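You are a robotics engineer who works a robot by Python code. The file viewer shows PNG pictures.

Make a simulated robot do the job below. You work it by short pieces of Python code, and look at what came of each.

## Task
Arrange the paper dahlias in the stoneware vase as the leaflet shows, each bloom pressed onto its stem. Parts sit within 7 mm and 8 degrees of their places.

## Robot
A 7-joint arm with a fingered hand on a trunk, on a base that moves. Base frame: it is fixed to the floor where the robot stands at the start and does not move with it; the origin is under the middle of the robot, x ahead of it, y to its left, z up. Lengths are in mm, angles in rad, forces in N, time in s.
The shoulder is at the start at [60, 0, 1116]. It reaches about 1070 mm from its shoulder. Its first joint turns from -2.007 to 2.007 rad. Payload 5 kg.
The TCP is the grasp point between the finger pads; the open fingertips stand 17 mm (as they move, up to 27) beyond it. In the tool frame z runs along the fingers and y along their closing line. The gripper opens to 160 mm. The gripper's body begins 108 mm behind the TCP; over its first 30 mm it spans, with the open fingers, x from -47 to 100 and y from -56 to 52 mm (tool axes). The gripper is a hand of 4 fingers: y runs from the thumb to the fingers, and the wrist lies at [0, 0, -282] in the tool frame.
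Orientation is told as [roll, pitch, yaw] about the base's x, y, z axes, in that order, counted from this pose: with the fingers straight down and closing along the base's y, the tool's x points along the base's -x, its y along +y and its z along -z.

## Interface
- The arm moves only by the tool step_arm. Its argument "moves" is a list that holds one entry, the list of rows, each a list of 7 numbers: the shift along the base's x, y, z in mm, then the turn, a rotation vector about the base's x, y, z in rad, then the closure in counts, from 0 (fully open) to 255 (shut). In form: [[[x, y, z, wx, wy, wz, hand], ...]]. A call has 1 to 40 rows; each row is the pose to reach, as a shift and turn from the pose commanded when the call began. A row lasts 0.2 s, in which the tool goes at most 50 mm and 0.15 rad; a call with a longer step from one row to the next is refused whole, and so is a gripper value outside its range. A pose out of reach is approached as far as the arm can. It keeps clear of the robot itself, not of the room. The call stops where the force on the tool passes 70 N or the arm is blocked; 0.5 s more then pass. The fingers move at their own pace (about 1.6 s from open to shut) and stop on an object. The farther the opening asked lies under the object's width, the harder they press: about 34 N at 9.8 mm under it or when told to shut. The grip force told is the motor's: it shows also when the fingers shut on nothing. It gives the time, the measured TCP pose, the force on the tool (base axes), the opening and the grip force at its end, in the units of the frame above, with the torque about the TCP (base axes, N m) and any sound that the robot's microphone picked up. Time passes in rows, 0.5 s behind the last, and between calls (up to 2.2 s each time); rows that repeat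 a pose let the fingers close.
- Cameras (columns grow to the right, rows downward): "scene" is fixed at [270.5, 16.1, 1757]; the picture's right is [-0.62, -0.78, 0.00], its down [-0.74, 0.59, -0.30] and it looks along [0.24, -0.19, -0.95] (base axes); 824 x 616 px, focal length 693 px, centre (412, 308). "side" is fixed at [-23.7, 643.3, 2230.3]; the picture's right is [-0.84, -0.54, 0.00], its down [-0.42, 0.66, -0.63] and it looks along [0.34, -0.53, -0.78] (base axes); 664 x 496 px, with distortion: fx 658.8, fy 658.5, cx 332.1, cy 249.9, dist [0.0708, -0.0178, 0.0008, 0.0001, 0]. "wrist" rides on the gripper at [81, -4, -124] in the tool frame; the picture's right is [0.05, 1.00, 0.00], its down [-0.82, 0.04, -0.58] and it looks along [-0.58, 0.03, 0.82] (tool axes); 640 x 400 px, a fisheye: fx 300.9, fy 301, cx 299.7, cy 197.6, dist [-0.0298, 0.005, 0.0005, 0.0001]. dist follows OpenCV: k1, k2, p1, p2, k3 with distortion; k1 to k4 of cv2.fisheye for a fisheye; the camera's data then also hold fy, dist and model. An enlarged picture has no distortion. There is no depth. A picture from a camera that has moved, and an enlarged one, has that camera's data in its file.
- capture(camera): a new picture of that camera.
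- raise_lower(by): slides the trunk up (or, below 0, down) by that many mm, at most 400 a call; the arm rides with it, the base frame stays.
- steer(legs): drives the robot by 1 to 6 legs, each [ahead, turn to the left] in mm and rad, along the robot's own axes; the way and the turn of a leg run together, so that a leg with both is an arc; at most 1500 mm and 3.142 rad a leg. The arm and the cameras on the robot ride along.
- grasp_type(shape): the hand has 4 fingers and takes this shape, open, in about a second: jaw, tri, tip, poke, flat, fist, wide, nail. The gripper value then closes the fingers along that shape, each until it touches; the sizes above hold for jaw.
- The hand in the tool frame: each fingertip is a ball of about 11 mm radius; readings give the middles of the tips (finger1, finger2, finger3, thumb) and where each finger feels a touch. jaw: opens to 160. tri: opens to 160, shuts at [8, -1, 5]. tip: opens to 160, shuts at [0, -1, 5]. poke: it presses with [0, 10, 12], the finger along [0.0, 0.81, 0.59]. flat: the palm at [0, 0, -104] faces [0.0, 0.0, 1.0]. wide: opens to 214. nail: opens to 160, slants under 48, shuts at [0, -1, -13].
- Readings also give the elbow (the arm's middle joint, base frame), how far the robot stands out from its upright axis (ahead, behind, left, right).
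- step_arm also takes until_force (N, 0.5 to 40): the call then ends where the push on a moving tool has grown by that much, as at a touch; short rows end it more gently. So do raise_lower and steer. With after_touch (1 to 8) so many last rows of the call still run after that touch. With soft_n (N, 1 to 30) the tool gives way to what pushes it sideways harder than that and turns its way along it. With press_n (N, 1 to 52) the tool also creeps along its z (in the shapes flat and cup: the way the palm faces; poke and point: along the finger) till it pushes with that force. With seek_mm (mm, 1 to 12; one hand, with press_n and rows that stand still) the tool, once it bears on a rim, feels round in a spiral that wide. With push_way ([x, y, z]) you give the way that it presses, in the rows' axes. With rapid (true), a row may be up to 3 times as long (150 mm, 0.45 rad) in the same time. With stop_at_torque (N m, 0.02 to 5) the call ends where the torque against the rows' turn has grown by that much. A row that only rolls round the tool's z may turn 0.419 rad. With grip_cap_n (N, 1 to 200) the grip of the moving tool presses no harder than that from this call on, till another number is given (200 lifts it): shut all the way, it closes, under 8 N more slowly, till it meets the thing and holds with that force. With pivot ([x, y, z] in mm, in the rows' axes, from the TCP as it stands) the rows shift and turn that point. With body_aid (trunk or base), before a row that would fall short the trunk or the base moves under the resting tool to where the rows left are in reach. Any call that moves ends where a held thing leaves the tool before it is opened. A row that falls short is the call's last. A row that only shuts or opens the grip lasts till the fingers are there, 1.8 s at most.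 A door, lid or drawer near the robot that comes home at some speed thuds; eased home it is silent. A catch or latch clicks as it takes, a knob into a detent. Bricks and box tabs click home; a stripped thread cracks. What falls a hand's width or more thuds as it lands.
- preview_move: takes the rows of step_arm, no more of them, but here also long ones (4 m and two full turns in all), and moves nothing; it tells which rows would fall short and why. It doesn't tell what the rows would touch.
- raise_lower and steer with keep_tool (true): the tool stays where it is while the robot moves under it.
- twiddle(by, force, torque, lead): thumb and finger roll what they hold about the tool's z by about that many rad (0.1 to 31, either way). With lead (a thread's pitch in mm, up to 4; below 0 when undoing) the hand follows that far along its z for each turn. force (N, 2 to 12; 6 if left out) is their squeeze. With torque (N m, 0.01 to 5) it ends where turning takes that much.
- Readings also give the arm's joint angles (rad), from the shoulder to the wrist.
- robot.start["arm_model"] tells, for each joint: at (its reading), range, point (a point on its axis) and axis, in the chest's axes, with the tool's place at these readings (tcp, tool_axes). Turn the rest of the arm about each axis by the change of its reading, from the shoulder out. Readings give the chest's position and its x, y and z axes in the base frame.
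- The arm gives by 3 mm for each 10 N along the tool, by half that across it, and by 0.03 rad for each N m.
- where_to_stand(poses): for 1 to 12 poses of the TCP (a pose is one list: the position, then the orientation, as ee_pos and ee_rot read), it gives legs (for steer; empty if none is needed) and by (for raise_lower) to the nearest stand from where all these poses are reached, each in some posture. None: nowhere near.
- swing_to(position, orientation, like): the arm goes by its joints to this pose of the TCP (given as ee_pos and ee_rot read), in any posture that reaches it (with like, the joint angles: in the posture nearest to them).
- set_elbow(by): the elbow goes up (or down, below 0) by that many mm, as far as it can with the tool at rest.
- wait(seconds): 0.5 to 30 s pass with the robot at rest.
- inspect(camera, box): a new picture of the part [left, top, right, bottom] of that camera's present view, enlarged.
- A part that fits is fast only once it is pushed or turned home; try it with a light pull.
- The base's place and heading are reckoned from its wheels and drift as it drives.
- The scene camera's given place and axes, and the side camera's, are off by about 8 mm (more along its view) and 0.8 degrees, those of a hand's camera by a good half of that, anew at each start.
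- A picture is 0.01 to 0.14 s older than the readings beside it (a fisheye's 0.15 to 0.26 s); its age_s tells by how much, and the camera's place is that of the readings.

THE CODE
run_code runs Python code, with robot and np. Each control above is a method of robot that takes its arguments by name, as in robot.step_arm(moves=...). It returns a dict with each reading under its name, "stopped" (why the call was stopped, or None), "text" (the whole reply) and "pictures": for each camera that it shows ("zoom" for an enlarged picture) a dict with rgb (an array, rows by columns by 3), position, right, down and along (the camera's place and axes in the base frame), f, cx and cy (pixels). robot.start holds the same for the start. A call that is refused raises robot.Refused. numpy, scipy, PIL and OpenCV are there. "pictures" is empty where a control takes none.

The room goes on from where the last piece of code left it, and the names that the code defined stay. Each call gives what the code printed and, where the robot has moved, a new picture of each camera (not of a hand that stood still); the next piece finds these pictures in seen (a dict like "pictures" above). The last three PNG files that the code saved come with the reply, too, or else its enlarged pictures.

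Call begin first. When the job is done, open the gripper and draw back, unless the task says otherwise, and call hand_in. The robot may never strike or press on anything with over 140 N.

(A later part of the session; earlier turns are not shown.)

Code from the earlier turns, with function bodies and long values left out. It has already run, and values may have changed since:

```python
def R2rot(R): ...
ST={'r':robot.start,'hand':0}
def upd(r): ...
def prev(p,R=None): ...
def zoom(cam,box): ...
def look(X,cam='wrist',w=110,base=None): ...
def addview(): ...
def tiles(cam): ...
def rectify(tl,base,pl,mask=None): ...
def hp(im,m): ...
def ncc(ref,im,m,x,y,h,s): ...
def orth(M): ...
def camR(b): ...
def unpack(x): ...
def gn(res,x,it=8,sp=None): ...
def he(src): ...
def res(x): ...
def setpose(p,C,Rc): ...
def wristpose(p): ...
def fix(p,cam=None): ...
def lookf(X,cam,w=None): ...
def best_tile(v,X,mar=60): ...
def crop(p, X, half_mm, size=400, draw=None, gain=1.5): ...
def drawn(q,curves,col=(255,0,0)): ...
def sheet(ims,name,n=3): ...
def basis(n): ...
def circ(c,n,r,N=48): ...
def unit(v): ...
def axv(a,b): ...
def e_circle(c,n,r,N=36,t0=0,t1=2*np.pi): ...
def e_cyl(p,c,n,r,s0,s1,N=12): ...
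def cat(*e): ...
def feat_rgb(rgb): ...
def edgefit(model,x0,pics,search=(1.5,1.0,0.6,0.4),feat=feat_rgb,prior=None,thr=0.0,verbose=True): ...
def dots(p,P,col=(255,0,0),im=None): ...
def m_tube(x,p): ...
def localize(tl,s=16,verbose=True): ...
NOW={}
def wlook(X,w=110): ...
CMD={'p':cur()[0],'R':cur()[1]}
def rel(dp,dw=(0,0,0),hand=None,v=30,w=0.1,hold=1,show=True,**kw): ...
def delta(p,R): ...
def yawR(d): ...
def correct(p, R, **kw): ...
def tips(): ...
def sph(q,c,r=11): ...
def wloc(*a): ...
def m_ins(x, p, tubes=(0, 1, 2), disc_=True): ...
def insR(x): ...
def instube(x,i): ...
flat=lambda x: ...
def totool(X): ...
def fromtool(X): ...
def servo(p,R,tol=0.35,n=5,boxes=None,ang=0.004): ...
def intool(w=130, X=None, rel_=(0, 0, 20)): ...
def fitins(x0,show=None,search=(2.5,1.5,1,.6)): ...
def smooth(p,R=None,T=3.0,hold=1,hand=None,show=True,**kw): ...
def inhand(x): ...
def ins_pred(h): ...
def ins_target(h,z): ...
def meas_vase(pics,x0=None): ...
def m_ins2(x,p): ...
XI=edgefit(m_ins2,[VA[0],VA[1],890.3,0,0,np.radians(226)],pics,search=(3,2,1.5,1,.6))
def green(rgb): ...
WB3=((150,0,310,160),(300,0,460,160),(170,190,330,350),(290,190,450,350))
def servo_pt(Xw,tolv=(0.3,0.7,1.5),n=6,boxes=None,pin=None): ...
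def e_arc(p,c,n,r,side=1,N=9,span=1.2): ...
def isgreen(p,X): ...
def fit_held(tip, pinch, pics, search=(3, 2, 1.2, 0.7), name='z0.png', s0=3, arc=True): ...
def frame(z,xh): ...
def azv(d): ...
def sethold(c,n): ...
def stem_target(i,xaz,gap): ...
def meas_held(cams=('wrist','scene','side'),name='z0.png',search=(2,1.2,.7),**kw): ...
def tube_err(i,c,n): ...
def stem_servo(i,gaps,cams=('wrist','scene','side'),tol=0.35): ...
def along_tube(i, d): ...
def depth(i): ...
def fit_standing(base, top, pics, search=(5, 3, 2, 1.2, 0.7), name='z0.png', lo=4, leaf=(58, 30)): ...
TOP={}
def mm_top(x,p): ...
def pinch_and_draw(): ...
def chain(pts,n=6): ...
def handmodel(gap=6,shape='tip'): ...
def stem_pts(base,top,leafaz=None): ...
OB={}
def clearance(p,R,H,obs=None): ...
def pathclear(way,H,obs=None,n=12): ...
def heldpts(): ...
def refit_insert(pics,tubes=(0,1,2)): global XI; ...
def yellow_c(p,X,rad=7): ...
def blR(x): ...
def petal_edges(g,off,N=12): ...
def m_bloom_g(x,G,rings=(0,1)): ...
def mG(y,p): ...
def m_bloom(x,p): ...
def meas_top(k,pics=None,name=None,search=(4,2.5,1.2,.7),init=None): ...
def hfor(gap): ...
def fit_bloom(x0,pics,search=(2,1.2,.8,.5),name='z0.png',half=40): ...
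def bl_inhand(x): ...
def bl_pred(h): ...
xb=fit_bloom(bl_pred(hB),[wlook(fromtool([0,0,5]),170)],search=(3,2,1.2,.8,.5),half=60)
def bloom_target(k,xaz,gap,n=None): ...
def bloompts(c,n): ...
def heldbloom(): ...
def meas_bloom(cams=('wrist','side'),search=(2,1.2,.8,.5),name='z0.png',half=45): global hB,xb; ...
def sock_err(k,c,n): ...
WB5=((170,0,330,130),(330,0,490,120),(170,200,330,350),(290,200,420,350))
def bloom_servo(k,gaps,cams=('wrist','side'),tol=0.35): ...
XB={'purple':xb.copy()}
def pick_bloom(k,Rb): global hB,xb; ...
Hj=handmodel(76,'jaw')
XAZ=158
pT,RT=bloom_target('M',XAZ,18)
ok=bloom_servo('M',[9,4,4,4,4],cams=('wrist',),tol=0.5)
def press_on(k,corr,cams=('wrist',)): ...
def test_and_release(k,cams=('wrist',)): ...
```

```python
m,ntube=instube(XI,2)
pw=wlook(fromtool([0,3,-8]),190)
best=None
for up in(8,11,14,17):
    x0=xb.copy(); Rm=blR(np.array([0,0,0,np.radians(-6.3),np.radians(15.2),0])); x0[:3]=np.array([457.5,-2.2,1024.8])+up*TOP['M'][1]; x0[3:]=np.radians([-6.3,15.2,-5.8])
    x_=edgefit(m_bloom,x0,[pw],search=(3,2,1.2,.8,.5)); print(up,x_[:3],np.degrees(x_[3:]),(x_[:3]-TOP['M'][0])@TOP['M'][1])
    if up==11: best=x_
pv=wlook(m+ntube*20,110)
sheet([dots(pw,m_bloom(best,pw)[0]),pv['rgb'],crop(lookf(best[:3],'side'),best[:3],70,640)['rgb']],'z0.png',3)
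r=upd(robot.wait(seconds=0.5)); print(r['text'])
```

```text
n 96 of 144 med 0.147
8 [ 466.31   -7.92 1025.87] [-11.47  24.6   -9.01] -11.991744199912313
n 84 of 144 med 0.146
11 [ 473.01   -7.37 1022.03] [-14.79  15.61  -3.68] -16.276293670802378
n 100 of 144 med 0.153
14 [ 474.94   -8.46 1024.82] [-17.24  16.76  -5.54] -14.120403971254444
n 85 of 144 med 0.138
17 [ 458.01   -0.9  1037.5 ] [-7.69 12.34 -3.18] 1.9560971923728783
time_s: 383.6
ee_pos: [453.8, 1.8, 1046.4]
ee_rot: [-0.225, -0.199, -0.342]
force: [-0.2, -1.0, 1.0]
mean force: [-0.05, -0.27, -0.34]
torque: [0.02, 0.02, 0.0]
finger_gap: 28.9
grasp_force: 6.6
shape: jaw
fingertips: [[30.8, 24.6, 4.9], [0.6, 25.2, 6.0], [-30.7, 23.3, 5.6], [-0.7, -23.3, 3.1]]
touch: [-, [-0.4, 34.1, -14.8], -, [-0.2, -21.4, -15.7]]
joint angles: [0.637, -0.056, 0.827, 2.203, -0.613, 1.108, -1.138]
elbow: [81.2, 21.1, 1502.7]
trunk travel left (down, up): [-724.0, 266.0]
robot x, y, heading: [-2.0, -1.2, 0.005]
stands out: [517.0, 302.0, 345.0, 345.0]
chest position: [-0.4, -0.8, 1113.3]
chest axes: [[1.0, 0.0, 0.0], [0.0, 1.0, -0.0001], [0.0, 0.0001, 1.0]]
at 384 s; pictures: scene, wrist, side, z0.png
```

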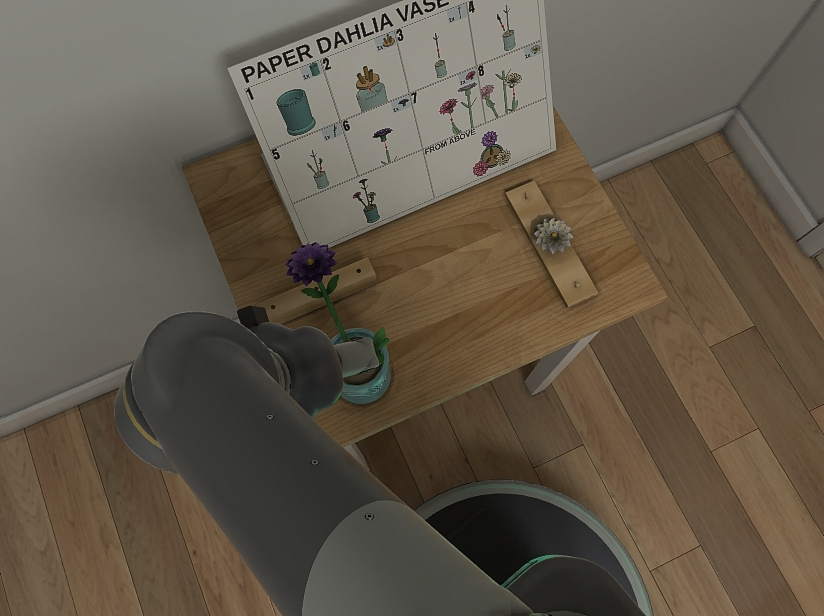

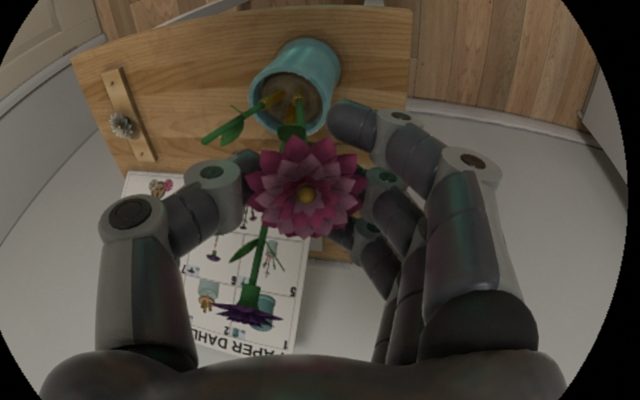

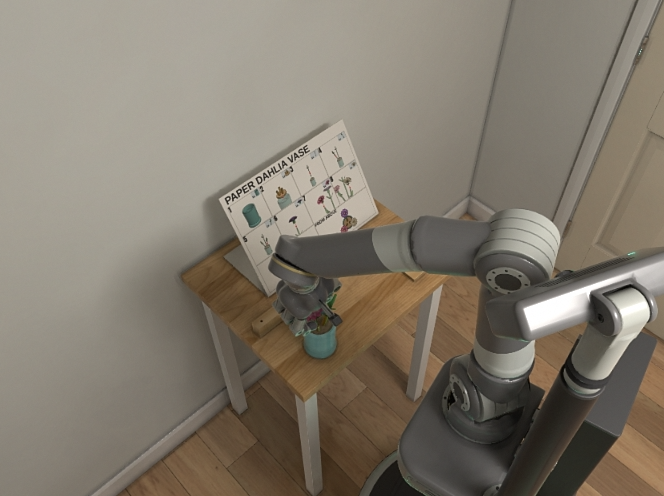

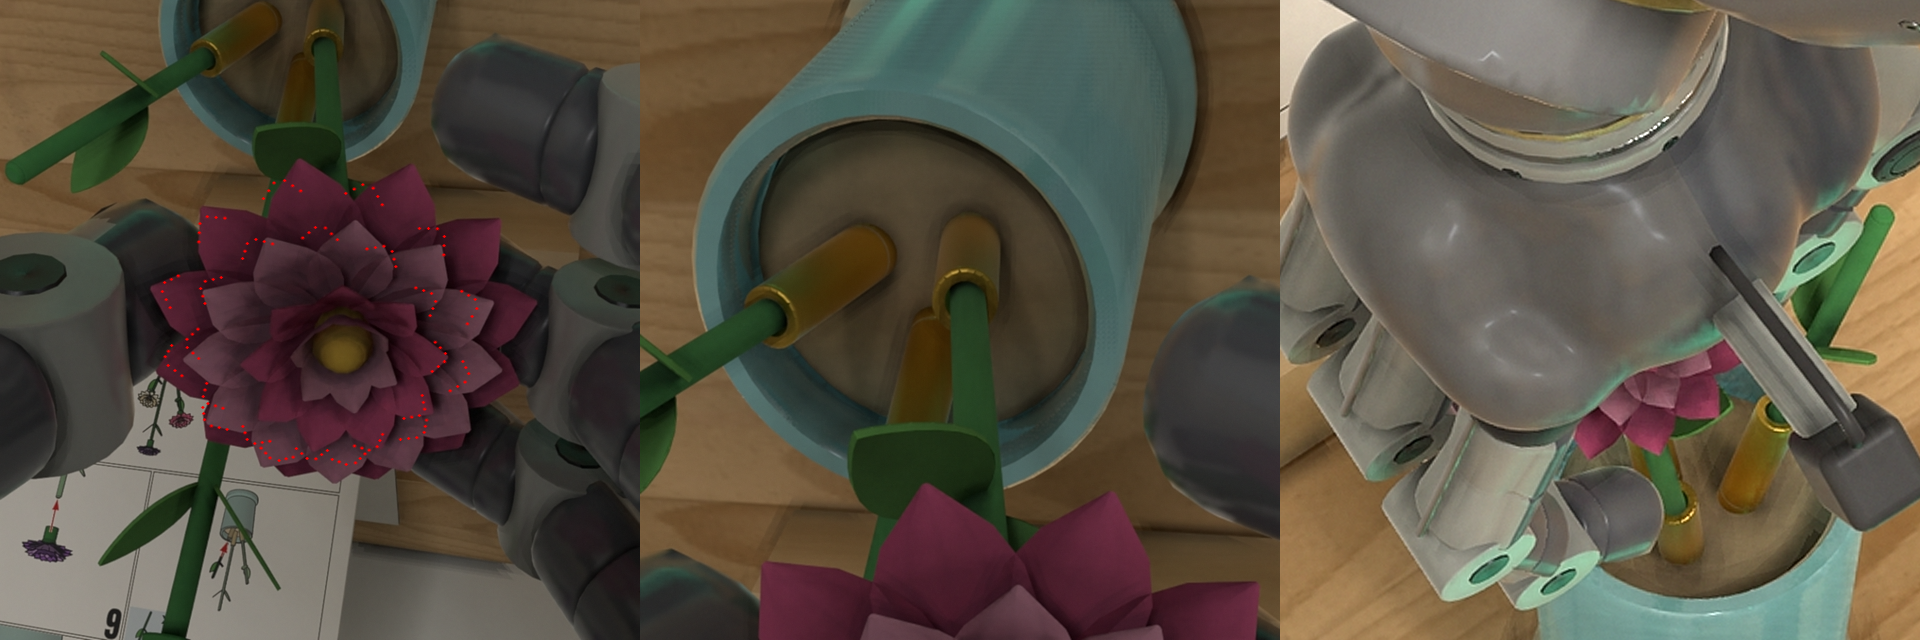

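```python
nd=TOP['M'][1]
pathclear([(CMD['p'],CMD['R']),(CMD['p']-nd*22,CMD['R'])],handmodel(76,'jaw'),{k:OB[k] for k in('L','bL','S')})
r=rel(-10*nd,v=1,hold=2,until_force=2.5); print(r['fingertips'])
wloc(WB5)
def fit_on_stem(k,pics,ups,dep0=-11):
    top,n_=TOP[k]; res_=[]
    for up in ups:
        for o in(0,3,6):
            out=unit(n_*[1,1,0]); x0=np.r_[top+(dep0+up)*n_+o*out,np.radians([-6.5,15.6,-5.8])]
            x_=edgefit(m_bloom,x0,pics,search=(2.5,1.5,.8,.5),verbose=False)
            res_.append(x_)
    res_=np.array(res_); D=np.linalg.norm(res_[:,None,:3]-res_[None,:,:3],axis=2); j=(D<0.5).sum(1).argmax(); print('votes',(D[j]<0.5).sum(),'of',len(res_)); return res_[j]
pw=wlook(fromtool([0,3,-8]),190)
x_=fit_on_stem('M',[pw],(6,9,12)); print(x_[:3],np.degrees(x_[3:]),'gap',(x_[:3]-TOP['M'][0])@nd)
sheet([dots(pw,m_bloom(x_,pw)[0]),wlook(m+ntube*20,110)['rgb']],'z0.png',2)
```

```text
{(0, 'L'): 59, (0, 'S'): 34}
t 386.1 pos [455.8, -2.4, 1037.2] rot [-0.225, -0.199, -0.342] F [0.7, 0.0, 1.0] T [0.01, 0.0, 0.0] gap 24.8 gf 7.0 stop None
    touch [None, [0.6, 35.0, -15.5], None, [0.0, -20.8, -16.9]]
[[30.0, 20.8, 5.1], [-0.2, 24.2, 6.3], [-29.7, 20.0, 5.1], [0.1, -21.0, 2.9]]
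localize n 80 med 0.013 corr [ 0.32  0.99  1.36  0.51  0.84 -1.25]
true tcp [ 456.09   -1.35 1037.63] [-224.6 -198.3 -339.8]  cmd-true [-0.25  0.06 -0.54] [-0.4  0.1 -0. ]
votes 4 of 9
[ 455.69    4.99 1033.27] [-6.43 17.42 -6.04] gap -0.2458408132997038
at 386 s; pictures: scene, wrist, side, z0.png
```

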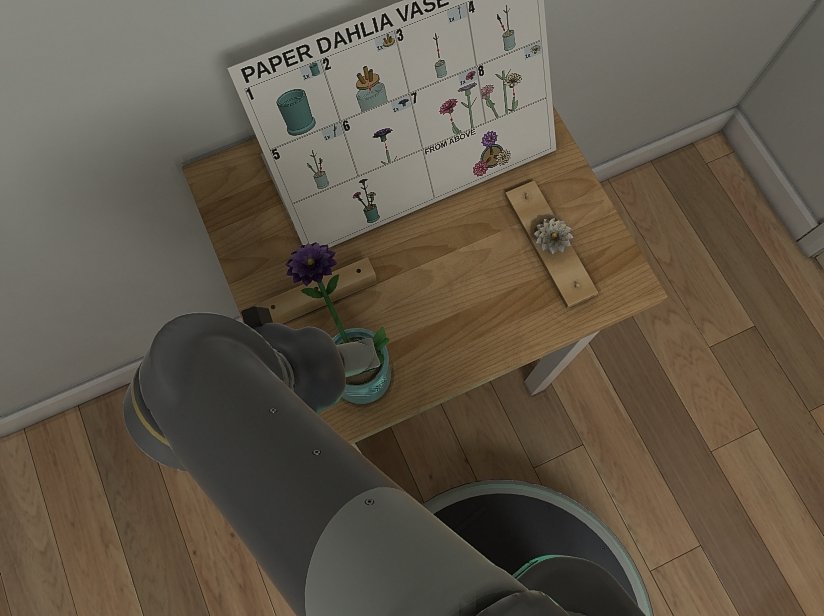

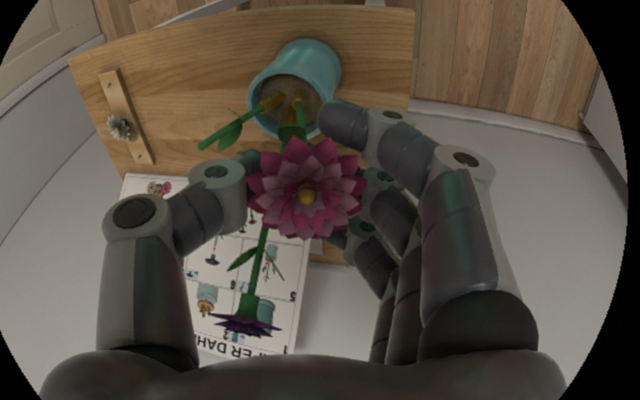

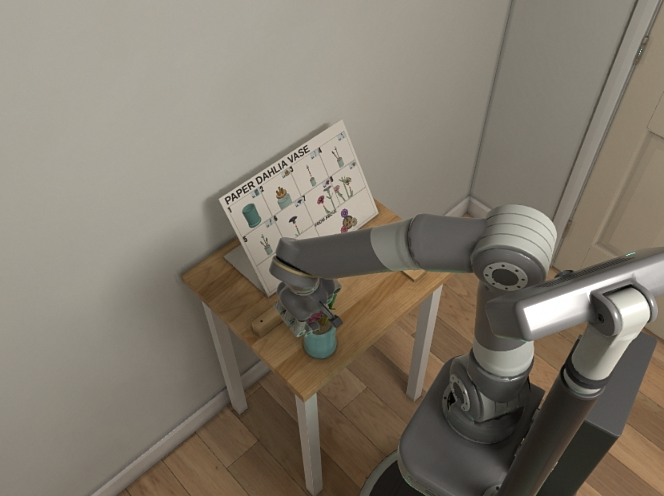

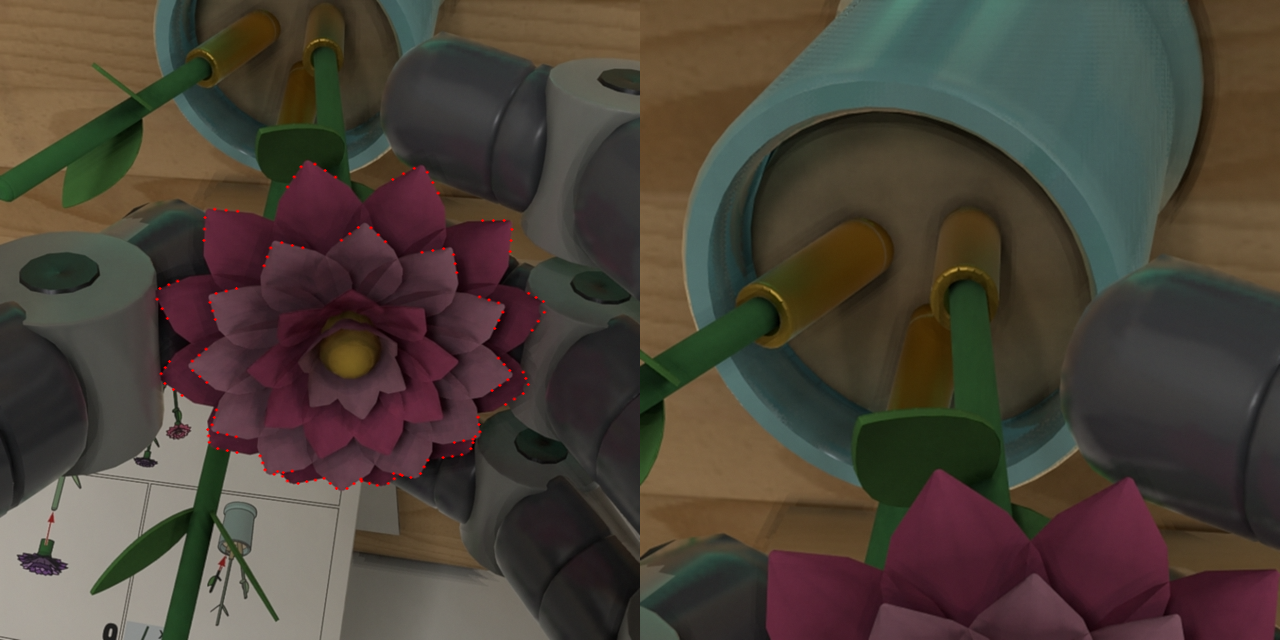

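```python
d=np.array([457.5,-2.3,1024.7])-x_[:3]
r=rel(d*0.6+[0,-1.2,0],v=1,hold=1,until_force=2.5)
if not r['stopped']: r=rel(d*0.4+[0,1.2,0]-1.5*nd,v=0.6,hold=2,until_force=2.5)
wloc(WB5); pw=wlook(fromtool([0,3,-8]),190)
x_=fit_on_stem('M',[pw],(-1,1,3)); print(x_[:3],np.degrees(x_[3:]),'gap',(x_[:3]-TOP['M'][0])@nd)
ims=[dots(pw,m_bloom(x_,pw)[0])]
r=rel([0,0,0],hand=hfor(50),hold=2); r=rel([0,0,0],hand=hfor(80),hold=3)
wloc(WB5); pw=wlook(fromtool([0,3,-8]),190)
x_=fit_on_stem('M',[pw],(-1,1,3)); print(x_[:3],np.degrees(x_[3:]),'gap',(x_[:3]-TOP['M'][0])@nd,'tool',totool(x_[:3]))
ims+=[dots(pw,m_bloom(x_,pw)[0])]; sheet(ims,'z0.png',2); print(r['fingertips'])
```

```text
t 388.2 pos [456.4, -6.4, 1031.8] rot [-0.223, -0.199, -0.342] F [-0.1, 0.4, 0.7] T [0.0, 0.02, -0.02] gap 24.4 gf 7.1 stop None
    touch [None, [0.3, 34.7, -17.0], None, [-0.4, -21.2, -18.3]]
t 390.9 pos [458.8, -8.7, 1027.3] rot [-0.225, -0.199, -0.342] F [0.4, 0.8, 0.0] T [0.02, 0.0, 0.03] gap 20.5 gf 6.7 stop None
    touch [None, [-0.6, 33.2, -27.3], None, [-0.8, -21.0, -26.4]]
localize n 73 med 0.014 corr [ 0.06  0.59 -0.15 -0.27  0.08  0.07]
true tcp [ 457.95   -9.32 1026.89] [-224.6 -198.9 -339.8]  cmd-true [0.12 0.28 0.74] [0.2 0.5 0. ]
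votes 1 of 9
[ 455.23   -5.06 1021.59] [ 2.63 18.68 -7.52] gap -14.062903821995244
t 392.7 pos [458.8, -8.7, 1027.4] rot [-0.225, -0.199, -0.342] F [-0.3, 0.4, -0.1] T [-0.03, 0.0, 0.0] gap 50.7 gf 0.0 stop None
t 394.1 pos [458.8, -8.7, 1027.4] rot [-0.225, -0.199, -0.342] F [-0.4, 0.5, -0.4] T [0.0, -0.01, 0.0] gap 78.8 gf 0.1 stop None
localize n 89 med 0.014 corr [ 0.22  0.48 -0.23  0.01  0.19  0.09]
true tcp [ 458.08   -9.42 1026.89] [-224.6 -198.6 -339.9]  cmd-true [-0.13  0.1   0.01] [-0.1 -0.3  0. ]
votes 6 of 9
[ 457.13   -1.79 1024.87] [-6.39 15.46 -5.37] gap -10.263006900533066 tool [[ 3.77  7.   -0.27]]
[[30.2, 50.4, 6.2], [-0.2, 49.6, 5.7], [-30.1, 49.5, 5.8], [0.2, -52.2, 4.6]]
at 394 s; pictures: scene, wrist, side, z0.png
```

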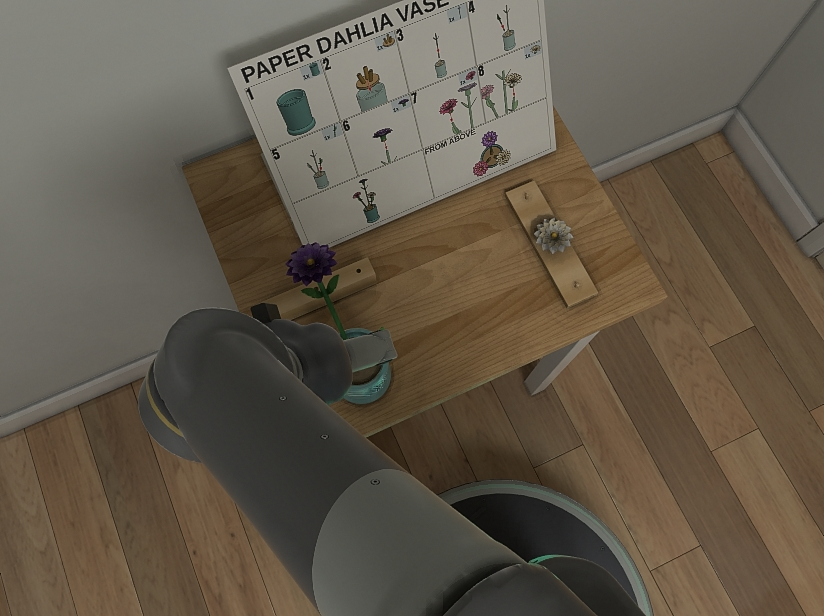

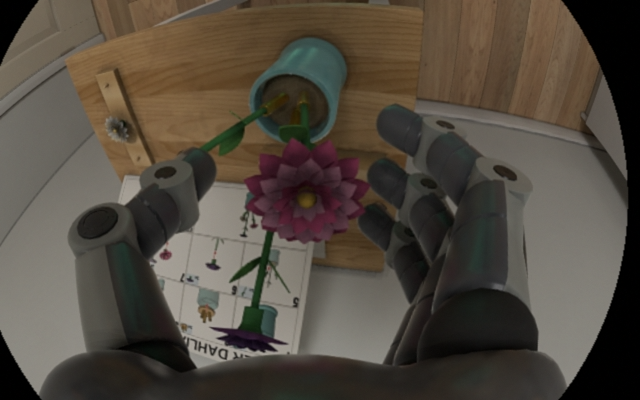

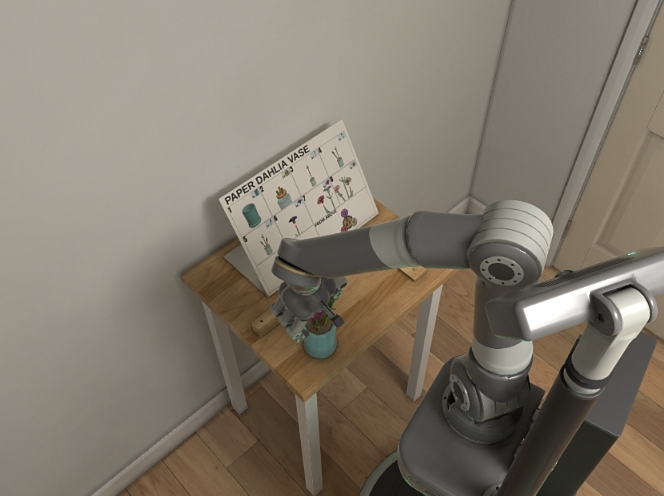

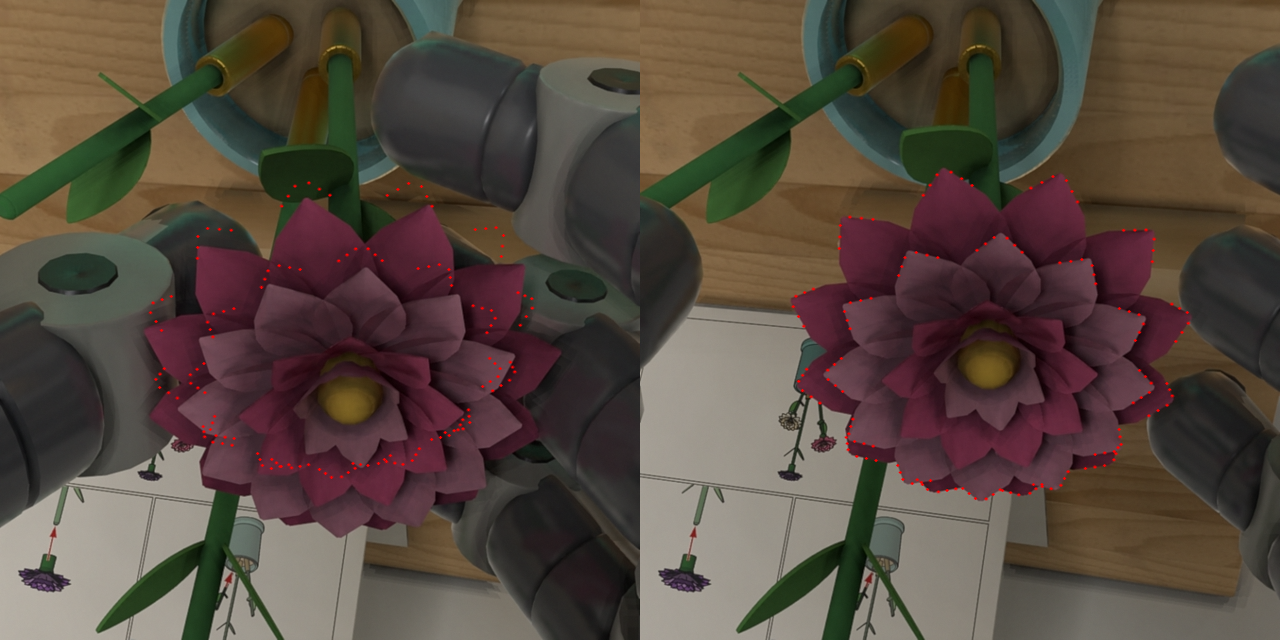

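```python
XB['pink']=x_.copy()
r=rel(NOW['R']@np.array([2.5,6.5,0]),v=3,hold=1)
r=rel(75*nd,v=7,hold=1)
OB['bM']=bloompts(x_[:3],blR(x_)[:,2])
way=[(CMD['p'],CMD['R']),(CMD['p']+[-10,0,45],CMD['R']),(np.array([410,-170,1140.]),yawR(-10)),(np.array([440,-370,1000.]),yawR(1))]
pathclear(way,handmodel(80,'jaw'))
for (p_,R_),T in zip(way[1:],(1.2,2.8,2.8)): r=smooth(p_,R_,T=T,hold=2)
wloc(WB3)
refit_insert([lookf(XI[:3]+[0,0,20],'scene'),lookf(XI[:3]+[0,0,20],'side')])
c=XB['pink'][:3]; XB['pink']=fit_bloom(XB['pink'],[lookf(c+[0,0,10],'scene'),lookf(c+[0,0,10],'side')],half=70)
sheet(meas_top('S',search=(2.5,1.2,.7)),'z1.png',2)
```

```text
t 395.0 pos [459.1, -2.7, 1025.3] rot [-0.225, -0.199, -0.342] F [0.1, 0.6, -0.5] T [0.0, -0.03, -0.01] gap 78.8 gf 0.2 stop None
t 397.7 pos [450.4, 18.5, 1096.9] rot [-0.225, -0.199, -0.342] F [0.9, 0.5, 0.2] T [0.01, 0.02, 0.02] gap 78.8 gf 0.1 stop None
{(0, 'bM'): 37, (1, 'bL'): 55, (1, 'bM'): 59}
t 399.4 pos [439.5, 16.7, 1140.7] rot [-0.225, -0.199, -0.342] F [0.0, -0.7, 0.1] T [0.0, 0.01, -0.02] gap 78.8 gf 0.0 stop None
t 402.7 pos [410.5, -169.8, 1139.7] rot [0.001, 0.003, -0.179] F [1.2, 0.3, -0.2] T [-0.03, 0.0, 0.01] gap 78.8 gf 0.0 stop None
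t 406.0 pos [439.4, -368.7, 1000.0] rot [0.0, -0.001, 0.016] F [0.4, 0.1, -0.1] T [0.0, 0.01, 0.0] gap 78.9 gf 0.0 stop None
localize n 107 med 0.014 corr [-1.16  0.27 -0.44 -0.23  1.69  0.99]
true tcp [ 438.96 -368.99  999.11] [ 1.8 -2.6 15.6]  cmd-true [ 1.04 -1.01  0.89] [-1.9  2.6  1.9]
n 176 of 240 med 0.121
insert [476.91 -49.22 890.29] [ -0.01  -0.   232.75] shift [-0.16 -0.01  0.02]
n 287 of 288 med 0.024
bloom [ 457.09   -1.72 1024.78] [-6.34 15.55 -5.41] socket(tool) [-23.92 366.99 -24.94] axis(tool) mrad [-102.44 -270.93  957.13]
n 89 of 90 med 0.057
S [450.29 -82.74 996.56] L 76.89 tilt 17.02 az -129.6 off [-2.29 -1.52 -0.7 ]
at 406 s; pictures: scene, wrist, side, z0.png, z1.png
```

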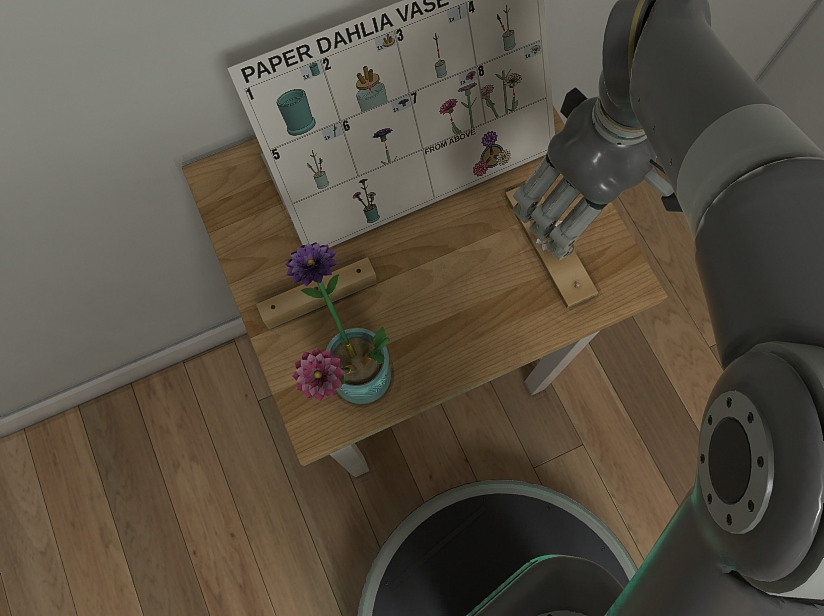

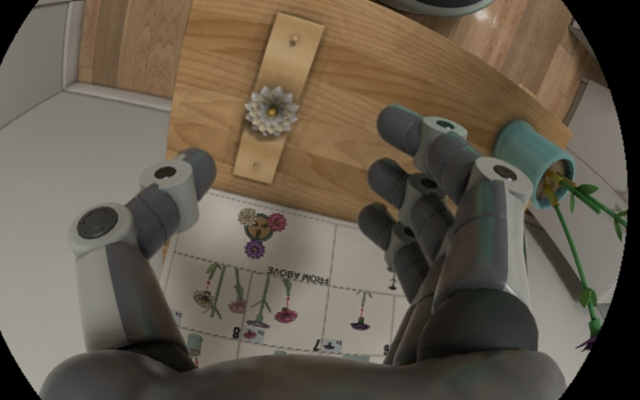

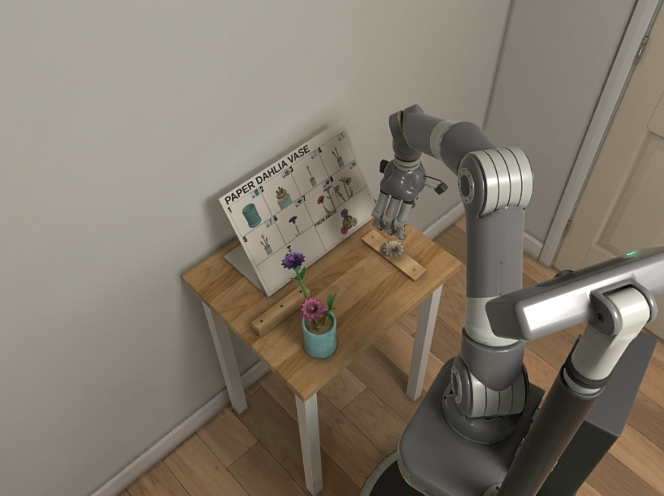

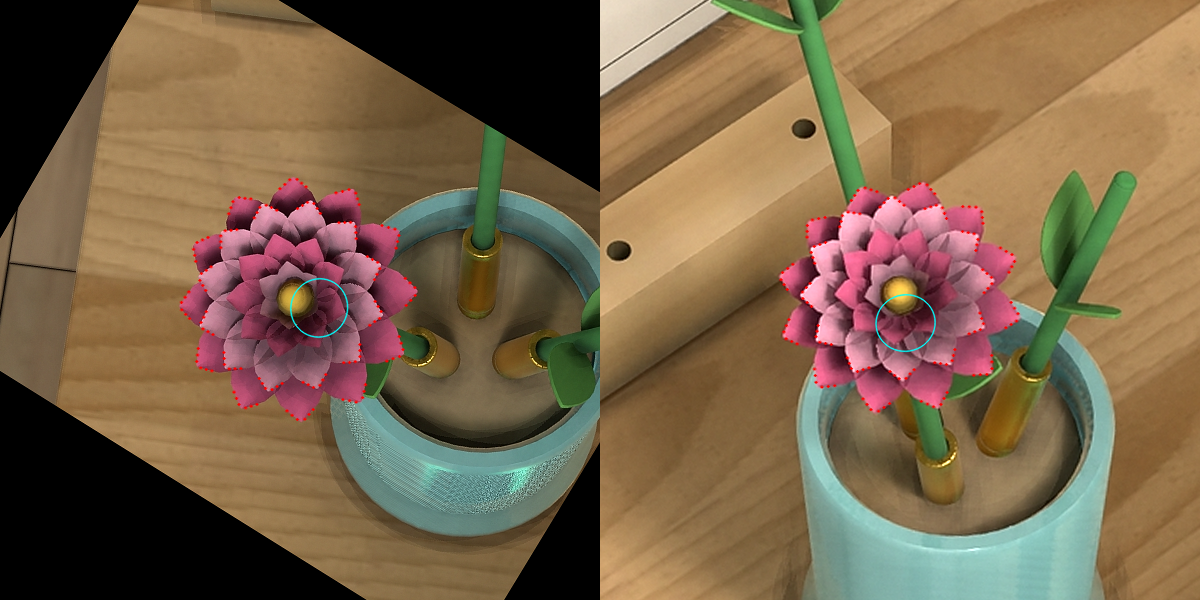

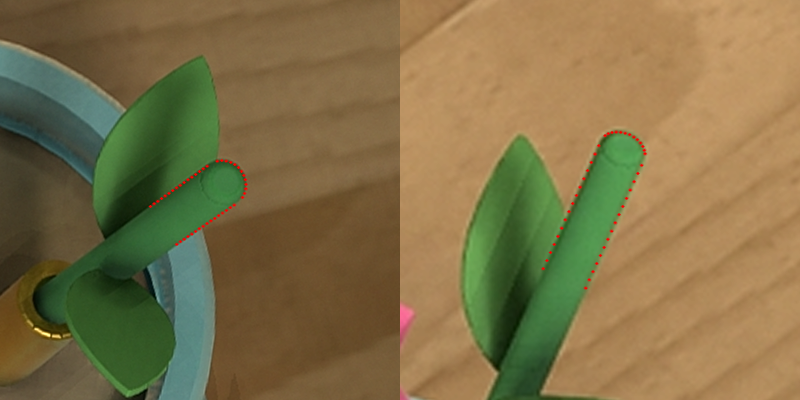

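```python
OB['bM']=bloompts(XB['pink'][:3],blR(XB['pink'])[:,2]); OB.pop('white',None)
PB=np.array([0.75,0.6,5.7])
print(pick_bloom('white',yawR(1)))
for xaz in(155,185,215,245,275,305,335):
    p1,R1=bloom_target('S',xaz,80); p2,_=bloom_target('S',xaz,-12)
    print(xaz,np.degrees(R2rot(R1)).round(),end=' '); pathclear([(p1,R1),(p2,R1)],Hj,{k:OB[k] for k in('L','bL','bM','M')})
```

```text
t 408.7 pos [463.7, -392.5, 884.2] rot [-0.006, 0.007, 0.015] F [-0.2, 0.9, 0.1] T [-0.01, 0.0, 0.05] gap 73.0 gf 0.0 stop None
localize n 44 med 0.008 corr [-0.56 -0.19  0.16 -0.64  0.65 -0.18]
true tcp [ 463.29 -393.01  884.42] [-4.8  4.6 16. ]  cmd-true [-1.05  1.19 -1.02] [ 4.9 -4.6  1.4]
t 411.2 pos [462.7, -393.1, 838.5] rot [0.004, -0.001, 0.016] F [-0.4, -0.4, -0.3] T [0.04, 0.02, 0.03] gap 73.0 gf 0.0 stop None
localize n 28 med 0.012 corr [ 0.05  0.23 -0.4   0.23  0.49 -0.86]
true tcp [ 462.37 -391.48  838.42] [ 3.7  0.2 16.5]  cmd-true [-0.14 -0.35 -0.02] [-3.6 -0.3  0.9]
   err(tool) [ 0.14 -0.36  0.02]
t 415.7 pos [462.7, -393.4, 838.5] rot [0.002, -0.001, 0.016] F [0.5, -1.0, 0.1] T [-0.04, 0.01, 0.0] gap 48.6 gf 4.8 stop None
    touch [None, [0.8, 28.9, 7.2], None, [0.4, -25.8, 5.2]]
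localize n 29 med 0.009 corr [ 0.04  0.25 -0.29  0.05  0.72 -0.73]
true tcp [ 462.38 -391.71  838.6 ] [ 2.7  0.  16.6]  cmd-true [-0.01  0.23 -0.18] [ 0.9  0.2 -0. ]
n 140 of 144 med 0.015
bloom [ 461.5  -390.71  813.31] [-0.2   1.43 16.05] socket(tool) [ 0.86  0.94 25.29] axis(tool) mrad [ -3.21 -27.72 999.61]
t 417.5 pos [462.1, -391.6, 853.1] rot [0.004, -0.001, 0.017] F [-0.1, 0.4, -0.2] T [-0.03, -0.03, 0.01] gap 46.6 gf 6.7 stop None
    touch [None, [-0.5, 30.1, 6.7], None, [0.2, -24.7, 4.3]]
t 419.8 pos [463.3, -391.6, 888.0] rot [0.004, -0.001, 0.016] F [0.3, 0.6, -0.4] T [0.01, -0.02, -0.04] gap 46.6 gf 7.3 stop None
    touch [None, [-1.0, 29.2, 7.3], None, [0.1, -24.2, 5.3]]
localize n 50 med 0.009 corr [-0.66  0.3  -0.6   1.1  -0.05  0.25]
true tcp [ 462.82 -391.6   887.67] [ 3.2  0.1 17. ]  cmd-true [-0.44 -0.11  0.93] [-0.4 -0.1 -0.4]
n 139 of 144 med 0.02
bloom [ 462.08 -389.78  862.01] [-0.47  1.7  16.06] socket(tool) [ 0.7   1.75 25.66] axis(tool) mrad [ -7.86 -33.02 999.42]
True
155 [ 18.  -4. -26.] {(0, 'L'): 13, (0, 'bL'): 14, (0, 'bM'): -10, (0, 'M'): -1}
185 [ 14. -11.   3.] {(0, 'L'): 38, (0, 'bL'): 40, (0, 'bM'): -5, (0, 'M'): 6}
215 [  7. -16.  34.] {(0, 'bM'): -6, (0, 'M'): 0}
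245 [ -3. -16.  66.] {(0, 'L'): 26, (0, 'bL'): 36, (0, 'bM'): 24, (0, 'M'): 11}
275 [-10. -11.  97.] {(0, 'L'): 1, (0, 'bL'): 4, (0, 'bM'): 53, (0, 'M'): 40}
305 [-15.  -4. 126.] {(0, 'L'): 14, (0, 'bL'): 6, (0, 'bM'): 27, (0, 'M'): 38}
335 [-15.   4. 154.] {(0, 'L'): 41, (0, 'bL'): 38, (0, 'bM'): -4, (0, 'M'): 18}
at 420 s; pictures: scene, wrist, side, z0.png
```

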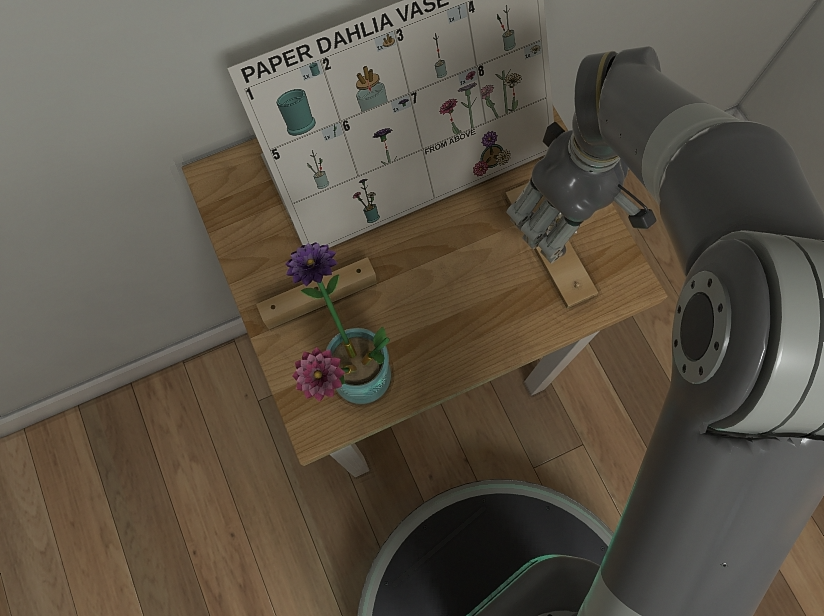

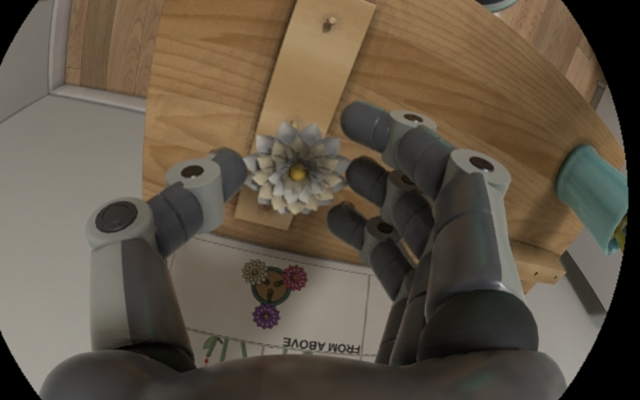

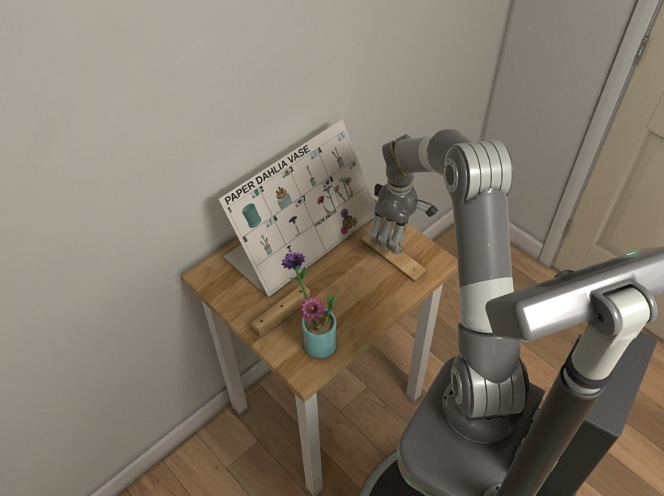

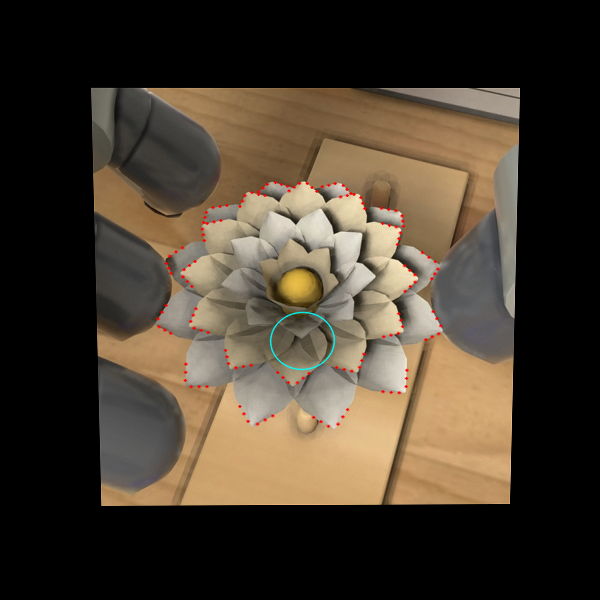

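```python
Hj=handmodel(68,'jaw')
for xaz in list(range(5,150,15))+[235,245,255,265,305,315,325]:
    p1,R1=bloom_target('S',xaz,80); p2,_=bloom_target('S',xaz,-12)
    print(xaz,np.degrees(R2rot(R1)).round(),end=' '); pathclear([(p1,R1),(p2,R1)],Hj,{k:OB[k] for k in('L','bL','bM','M')})
p1,R1=bloom_target('S',245,40); prev(p1,R1)
print(ST['r']['joint angles'],[ (k,v) for k,v in ST['r'].items() if 'allow' in k])
```

```text
5 [ -11.   12. -178.] {(0, 'L'): 59, (0, 'bL'): 52, (0, 'bM'): -6, (0, 'M'): 4}
20 [  -7.   15. -162.] {(0, 'L'): 45, (0, 'bL'): 52, (0, 'bM'): 6, (0, 'M'): 6}
35 [  -3.   17. -146.] {(0, 'L'): 32, (0, 'bL'): 46, (0, 'bM'): 22, (0, 'M'): 16}
50 [   2.   17. -130.] {(0, 'L'): 18, (0, 'bL'): 30, (0, 'bM'): 39, (0, 'M'): 28}
65 [   6.   17. -114.] {(0, 'L'): 6, (0, 'bL'): 18, (0, 'bM'): 55, (0, 'M'): 41}
80 [ 11.  15. -98.] {(0, 'L'): 4, (0, 'bL'): 12, (0, 'bM'): 41, (0, 'M'): 47}
95 [ 14.  12. -82.] {(0, 'L'): 11, (0, 'bL'): 15, (0, 'bM'): 28, (0, 'M'): 35}
110 [ 17.   9. -68.] {(0, 'L'): 11, (0, 'bL'): 19, (0, 'bM'): 16, (0, 'M'): 26}
125 [ 18.   5. -54.] {(0, 'L'): 3, (0, 'bL'): 15, (0, 'bM'): 1, (0, 'M'): 16}
140 [ 19.   1. -40.] {(0, 'L'): 5, (0, 'bL'): 11, (0, 'bM'): -7, (0, 'M'): 6}
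235 [  0. -17.  55.] {(0, 'L'): 38, (0, 'bL'): 49, (0, 'bM'): 13, (0, 'M'): 3}
245 [ -3. -16.  66.] {(0, 'L'): 27, (0, 'bL'): 36, (0, 'bM'): 23, (0, 'M'): 10}
255 [ -6. -15.  77.] {(0, 'L'): 16, (0, 'bL'): 24, (0, 'bM'): 32, (0, 'M'): 19}
265 [ -8. -13.  87.] {(0, 'L'): 7, (0, 'bL'): 13, (0, 'bM'): 41, (0, 'M'): 28}
305 [-15.  -4. 126.] {(0, 'L'): 16, (0, 'bL'): 7, (0, 'bM'): 27, (0, 'M'): 39}
315 [-15.  -1. 135.] {(0, 'L'): 24, (0, 'bL'): 16, (0, 'bM'): 17, (0, 'M'): 32}
325 [-15.   2. 144.] {(0, 'L'): 33, (0, 'bL'): 27, (0, 'bM'): 6, (0, 'M'): 26}
every row is in reach
fingertips at the last pose, as now bent (base frame): [[400.0, -109.0, 1045.0], [407.0, -80.0, 1052.0], [424.0, -57.0, 1062.0], [473.0, -111.0, 1058.0]]
[0.894, 0.604, 0.157, 1.733, -0.374, 0.953, -2.52] [("joints allow a turn about the tool's z of", [6.283, -0.873])]
at 420 s; pictures: scene, wrist, side
```

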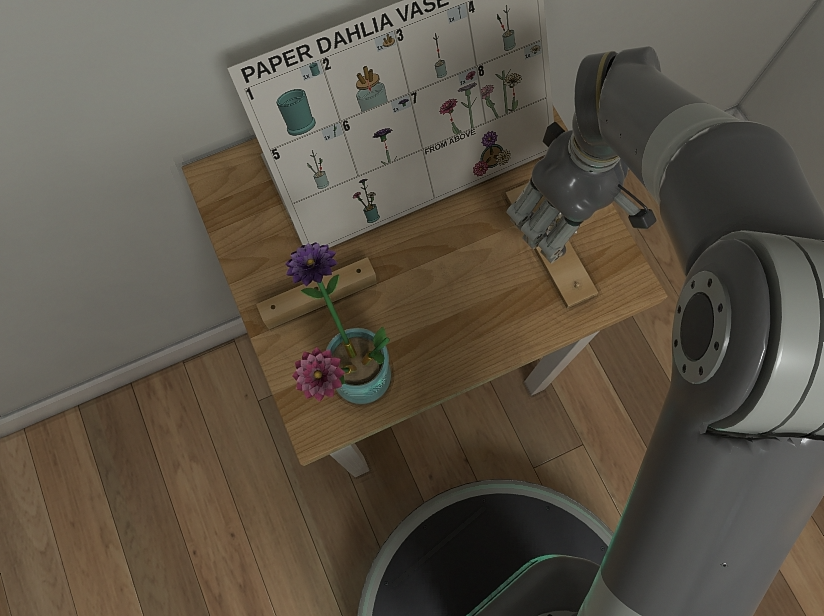

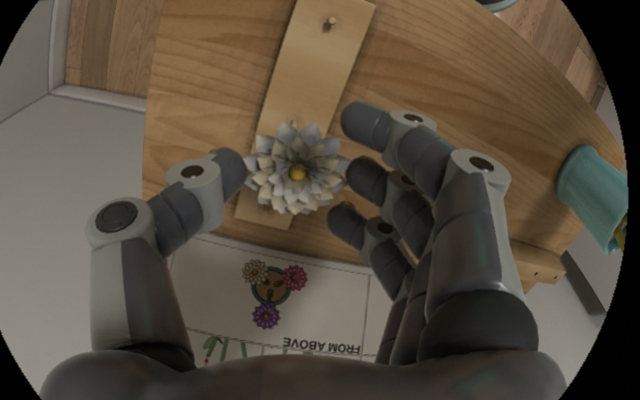

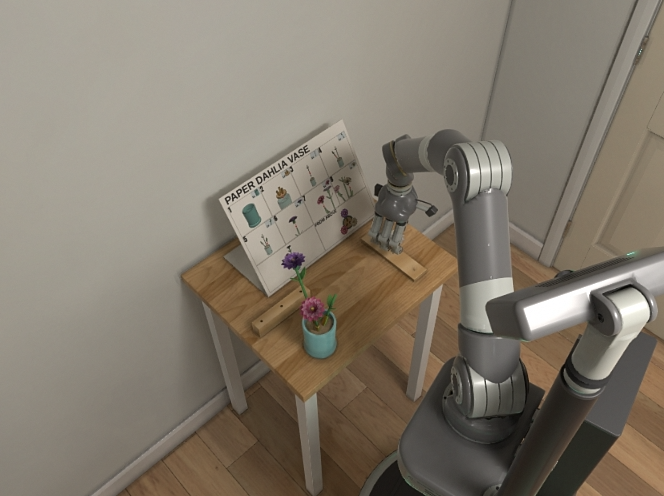

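```python
XAZ=37
pT,RT=bloom_target('S',XAZ,70); top,nt=TOP['S']
way=[(CMD['p'],CMD['R']),(np.array([440,-340,1010.]),yawR(-40)),(np.array([410,-220,1100.]),yawR(-135)),(pT+nt*15,RT),(pT,RT)]
pathclear(way,np.vstack([handmodel(56,'jaw'),heldbloom()]))
for (p_,R_),T in zip(way[1:],(2.8,4,2.6,1)):
    r=smooth(p_,R_,T=T,hold=4 if T==1 else 1)
    if r['stopped']: break
print(r['joint angles'])
WB5=((150,0,310,130),(310,0,470,120),(330,20,490,110),(170,200,330,350))
wloc(WB5); c,n=meas_bloom(('wrist',)); sock_err('S',c,n)
pw=wlook(top-nt*15,80); ps=lookf(top-nt*15,'side')
sheet([drawn(q,[circ(top,nt,2.93),np.array([top,top-nt*40])]) for q in (crop(pw,top-nt*10,25,600),crop(ps,top-nt*10,25,600))],'z1.png',2)
```

```text
{(2, 'bL'): 53, (3, 'L'): 58, (3, 'bL'): 47, (3, 'bM'): 57}
t 423.1 pos [440.1, -339.7, 1011.5] rot [0.001, -0.002, -0.698] F [0.3, -0.9, -0.3] T [0.0, -0.02, 0.0] gap 46.6 gf 6.6 stop None
    touch [None, [0.2, 30.1, 7.4], None, [1.3, -25.5, 5.1]]
t 427.4 pos [409.1, -218.8, 1100.3] rot [0.0, -0.004, -2.353] F [0.1, 0.5, 0.0] T [-0.01, 0.01, 0.02] gap 46.4 gf 7.0 stop None
    touch [None, [0.0, 30.0, 6.7], None, [-0.6, -25.1, 4.4]]
t 430.3 pos [427.5, -104.9, 1103.0] rot [-0.045, 0.289, -2.514] F [-0.5, 0.4, 0.3] T [0.03, 0.03, 0.03] gap 46.4 gf 7.7 stop None
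    touch [None, [-0.5, 30.1, 7.2], None, [0.1, -24.8, 5.7]]
t 432.2 pos [431.0, -103.3, 1088.7] rot [-0.038, 0.292, -2.511] F [0.0, -0.1, 0.7] T [0.02, -0.03, 0.01] gap 46.4 gf 6.9 stop None
    touch [None, [0.0, 29.7, 6.8], None, [-0.6, -25.1, 6.3]]
[0.457, -0.15, -0.014, 2.196, -0.005, 1.199, -0.026]
localize n 25 med 0.017 corr [-0.81 -0.07 -0.9  -1.24  1.29  0.3 ]
true tcp [ 428.66 -102.27 1088.43] [  -38.    290.5 -2511.5]  cmd-true [ 1.55 -0.48 -0.54] [ 5.6 -2.4 -5.1]
n 142 of 144 med 0.029
bloom [ 435.65  -98.11 1064.08] [ -10.75  -12.67 -128.21] socket(tool) [ 0.79  1.74 25.61] axis(tool) mrad [ -8.13 -29.27 999.54]
   gap(shoulder->mouth) 70.76 lat [-1.44  0.59 -0.14] |1.57| angle 0.46
at 432 s; pictures: scene, wrist, side, z0.png, z1.png
```

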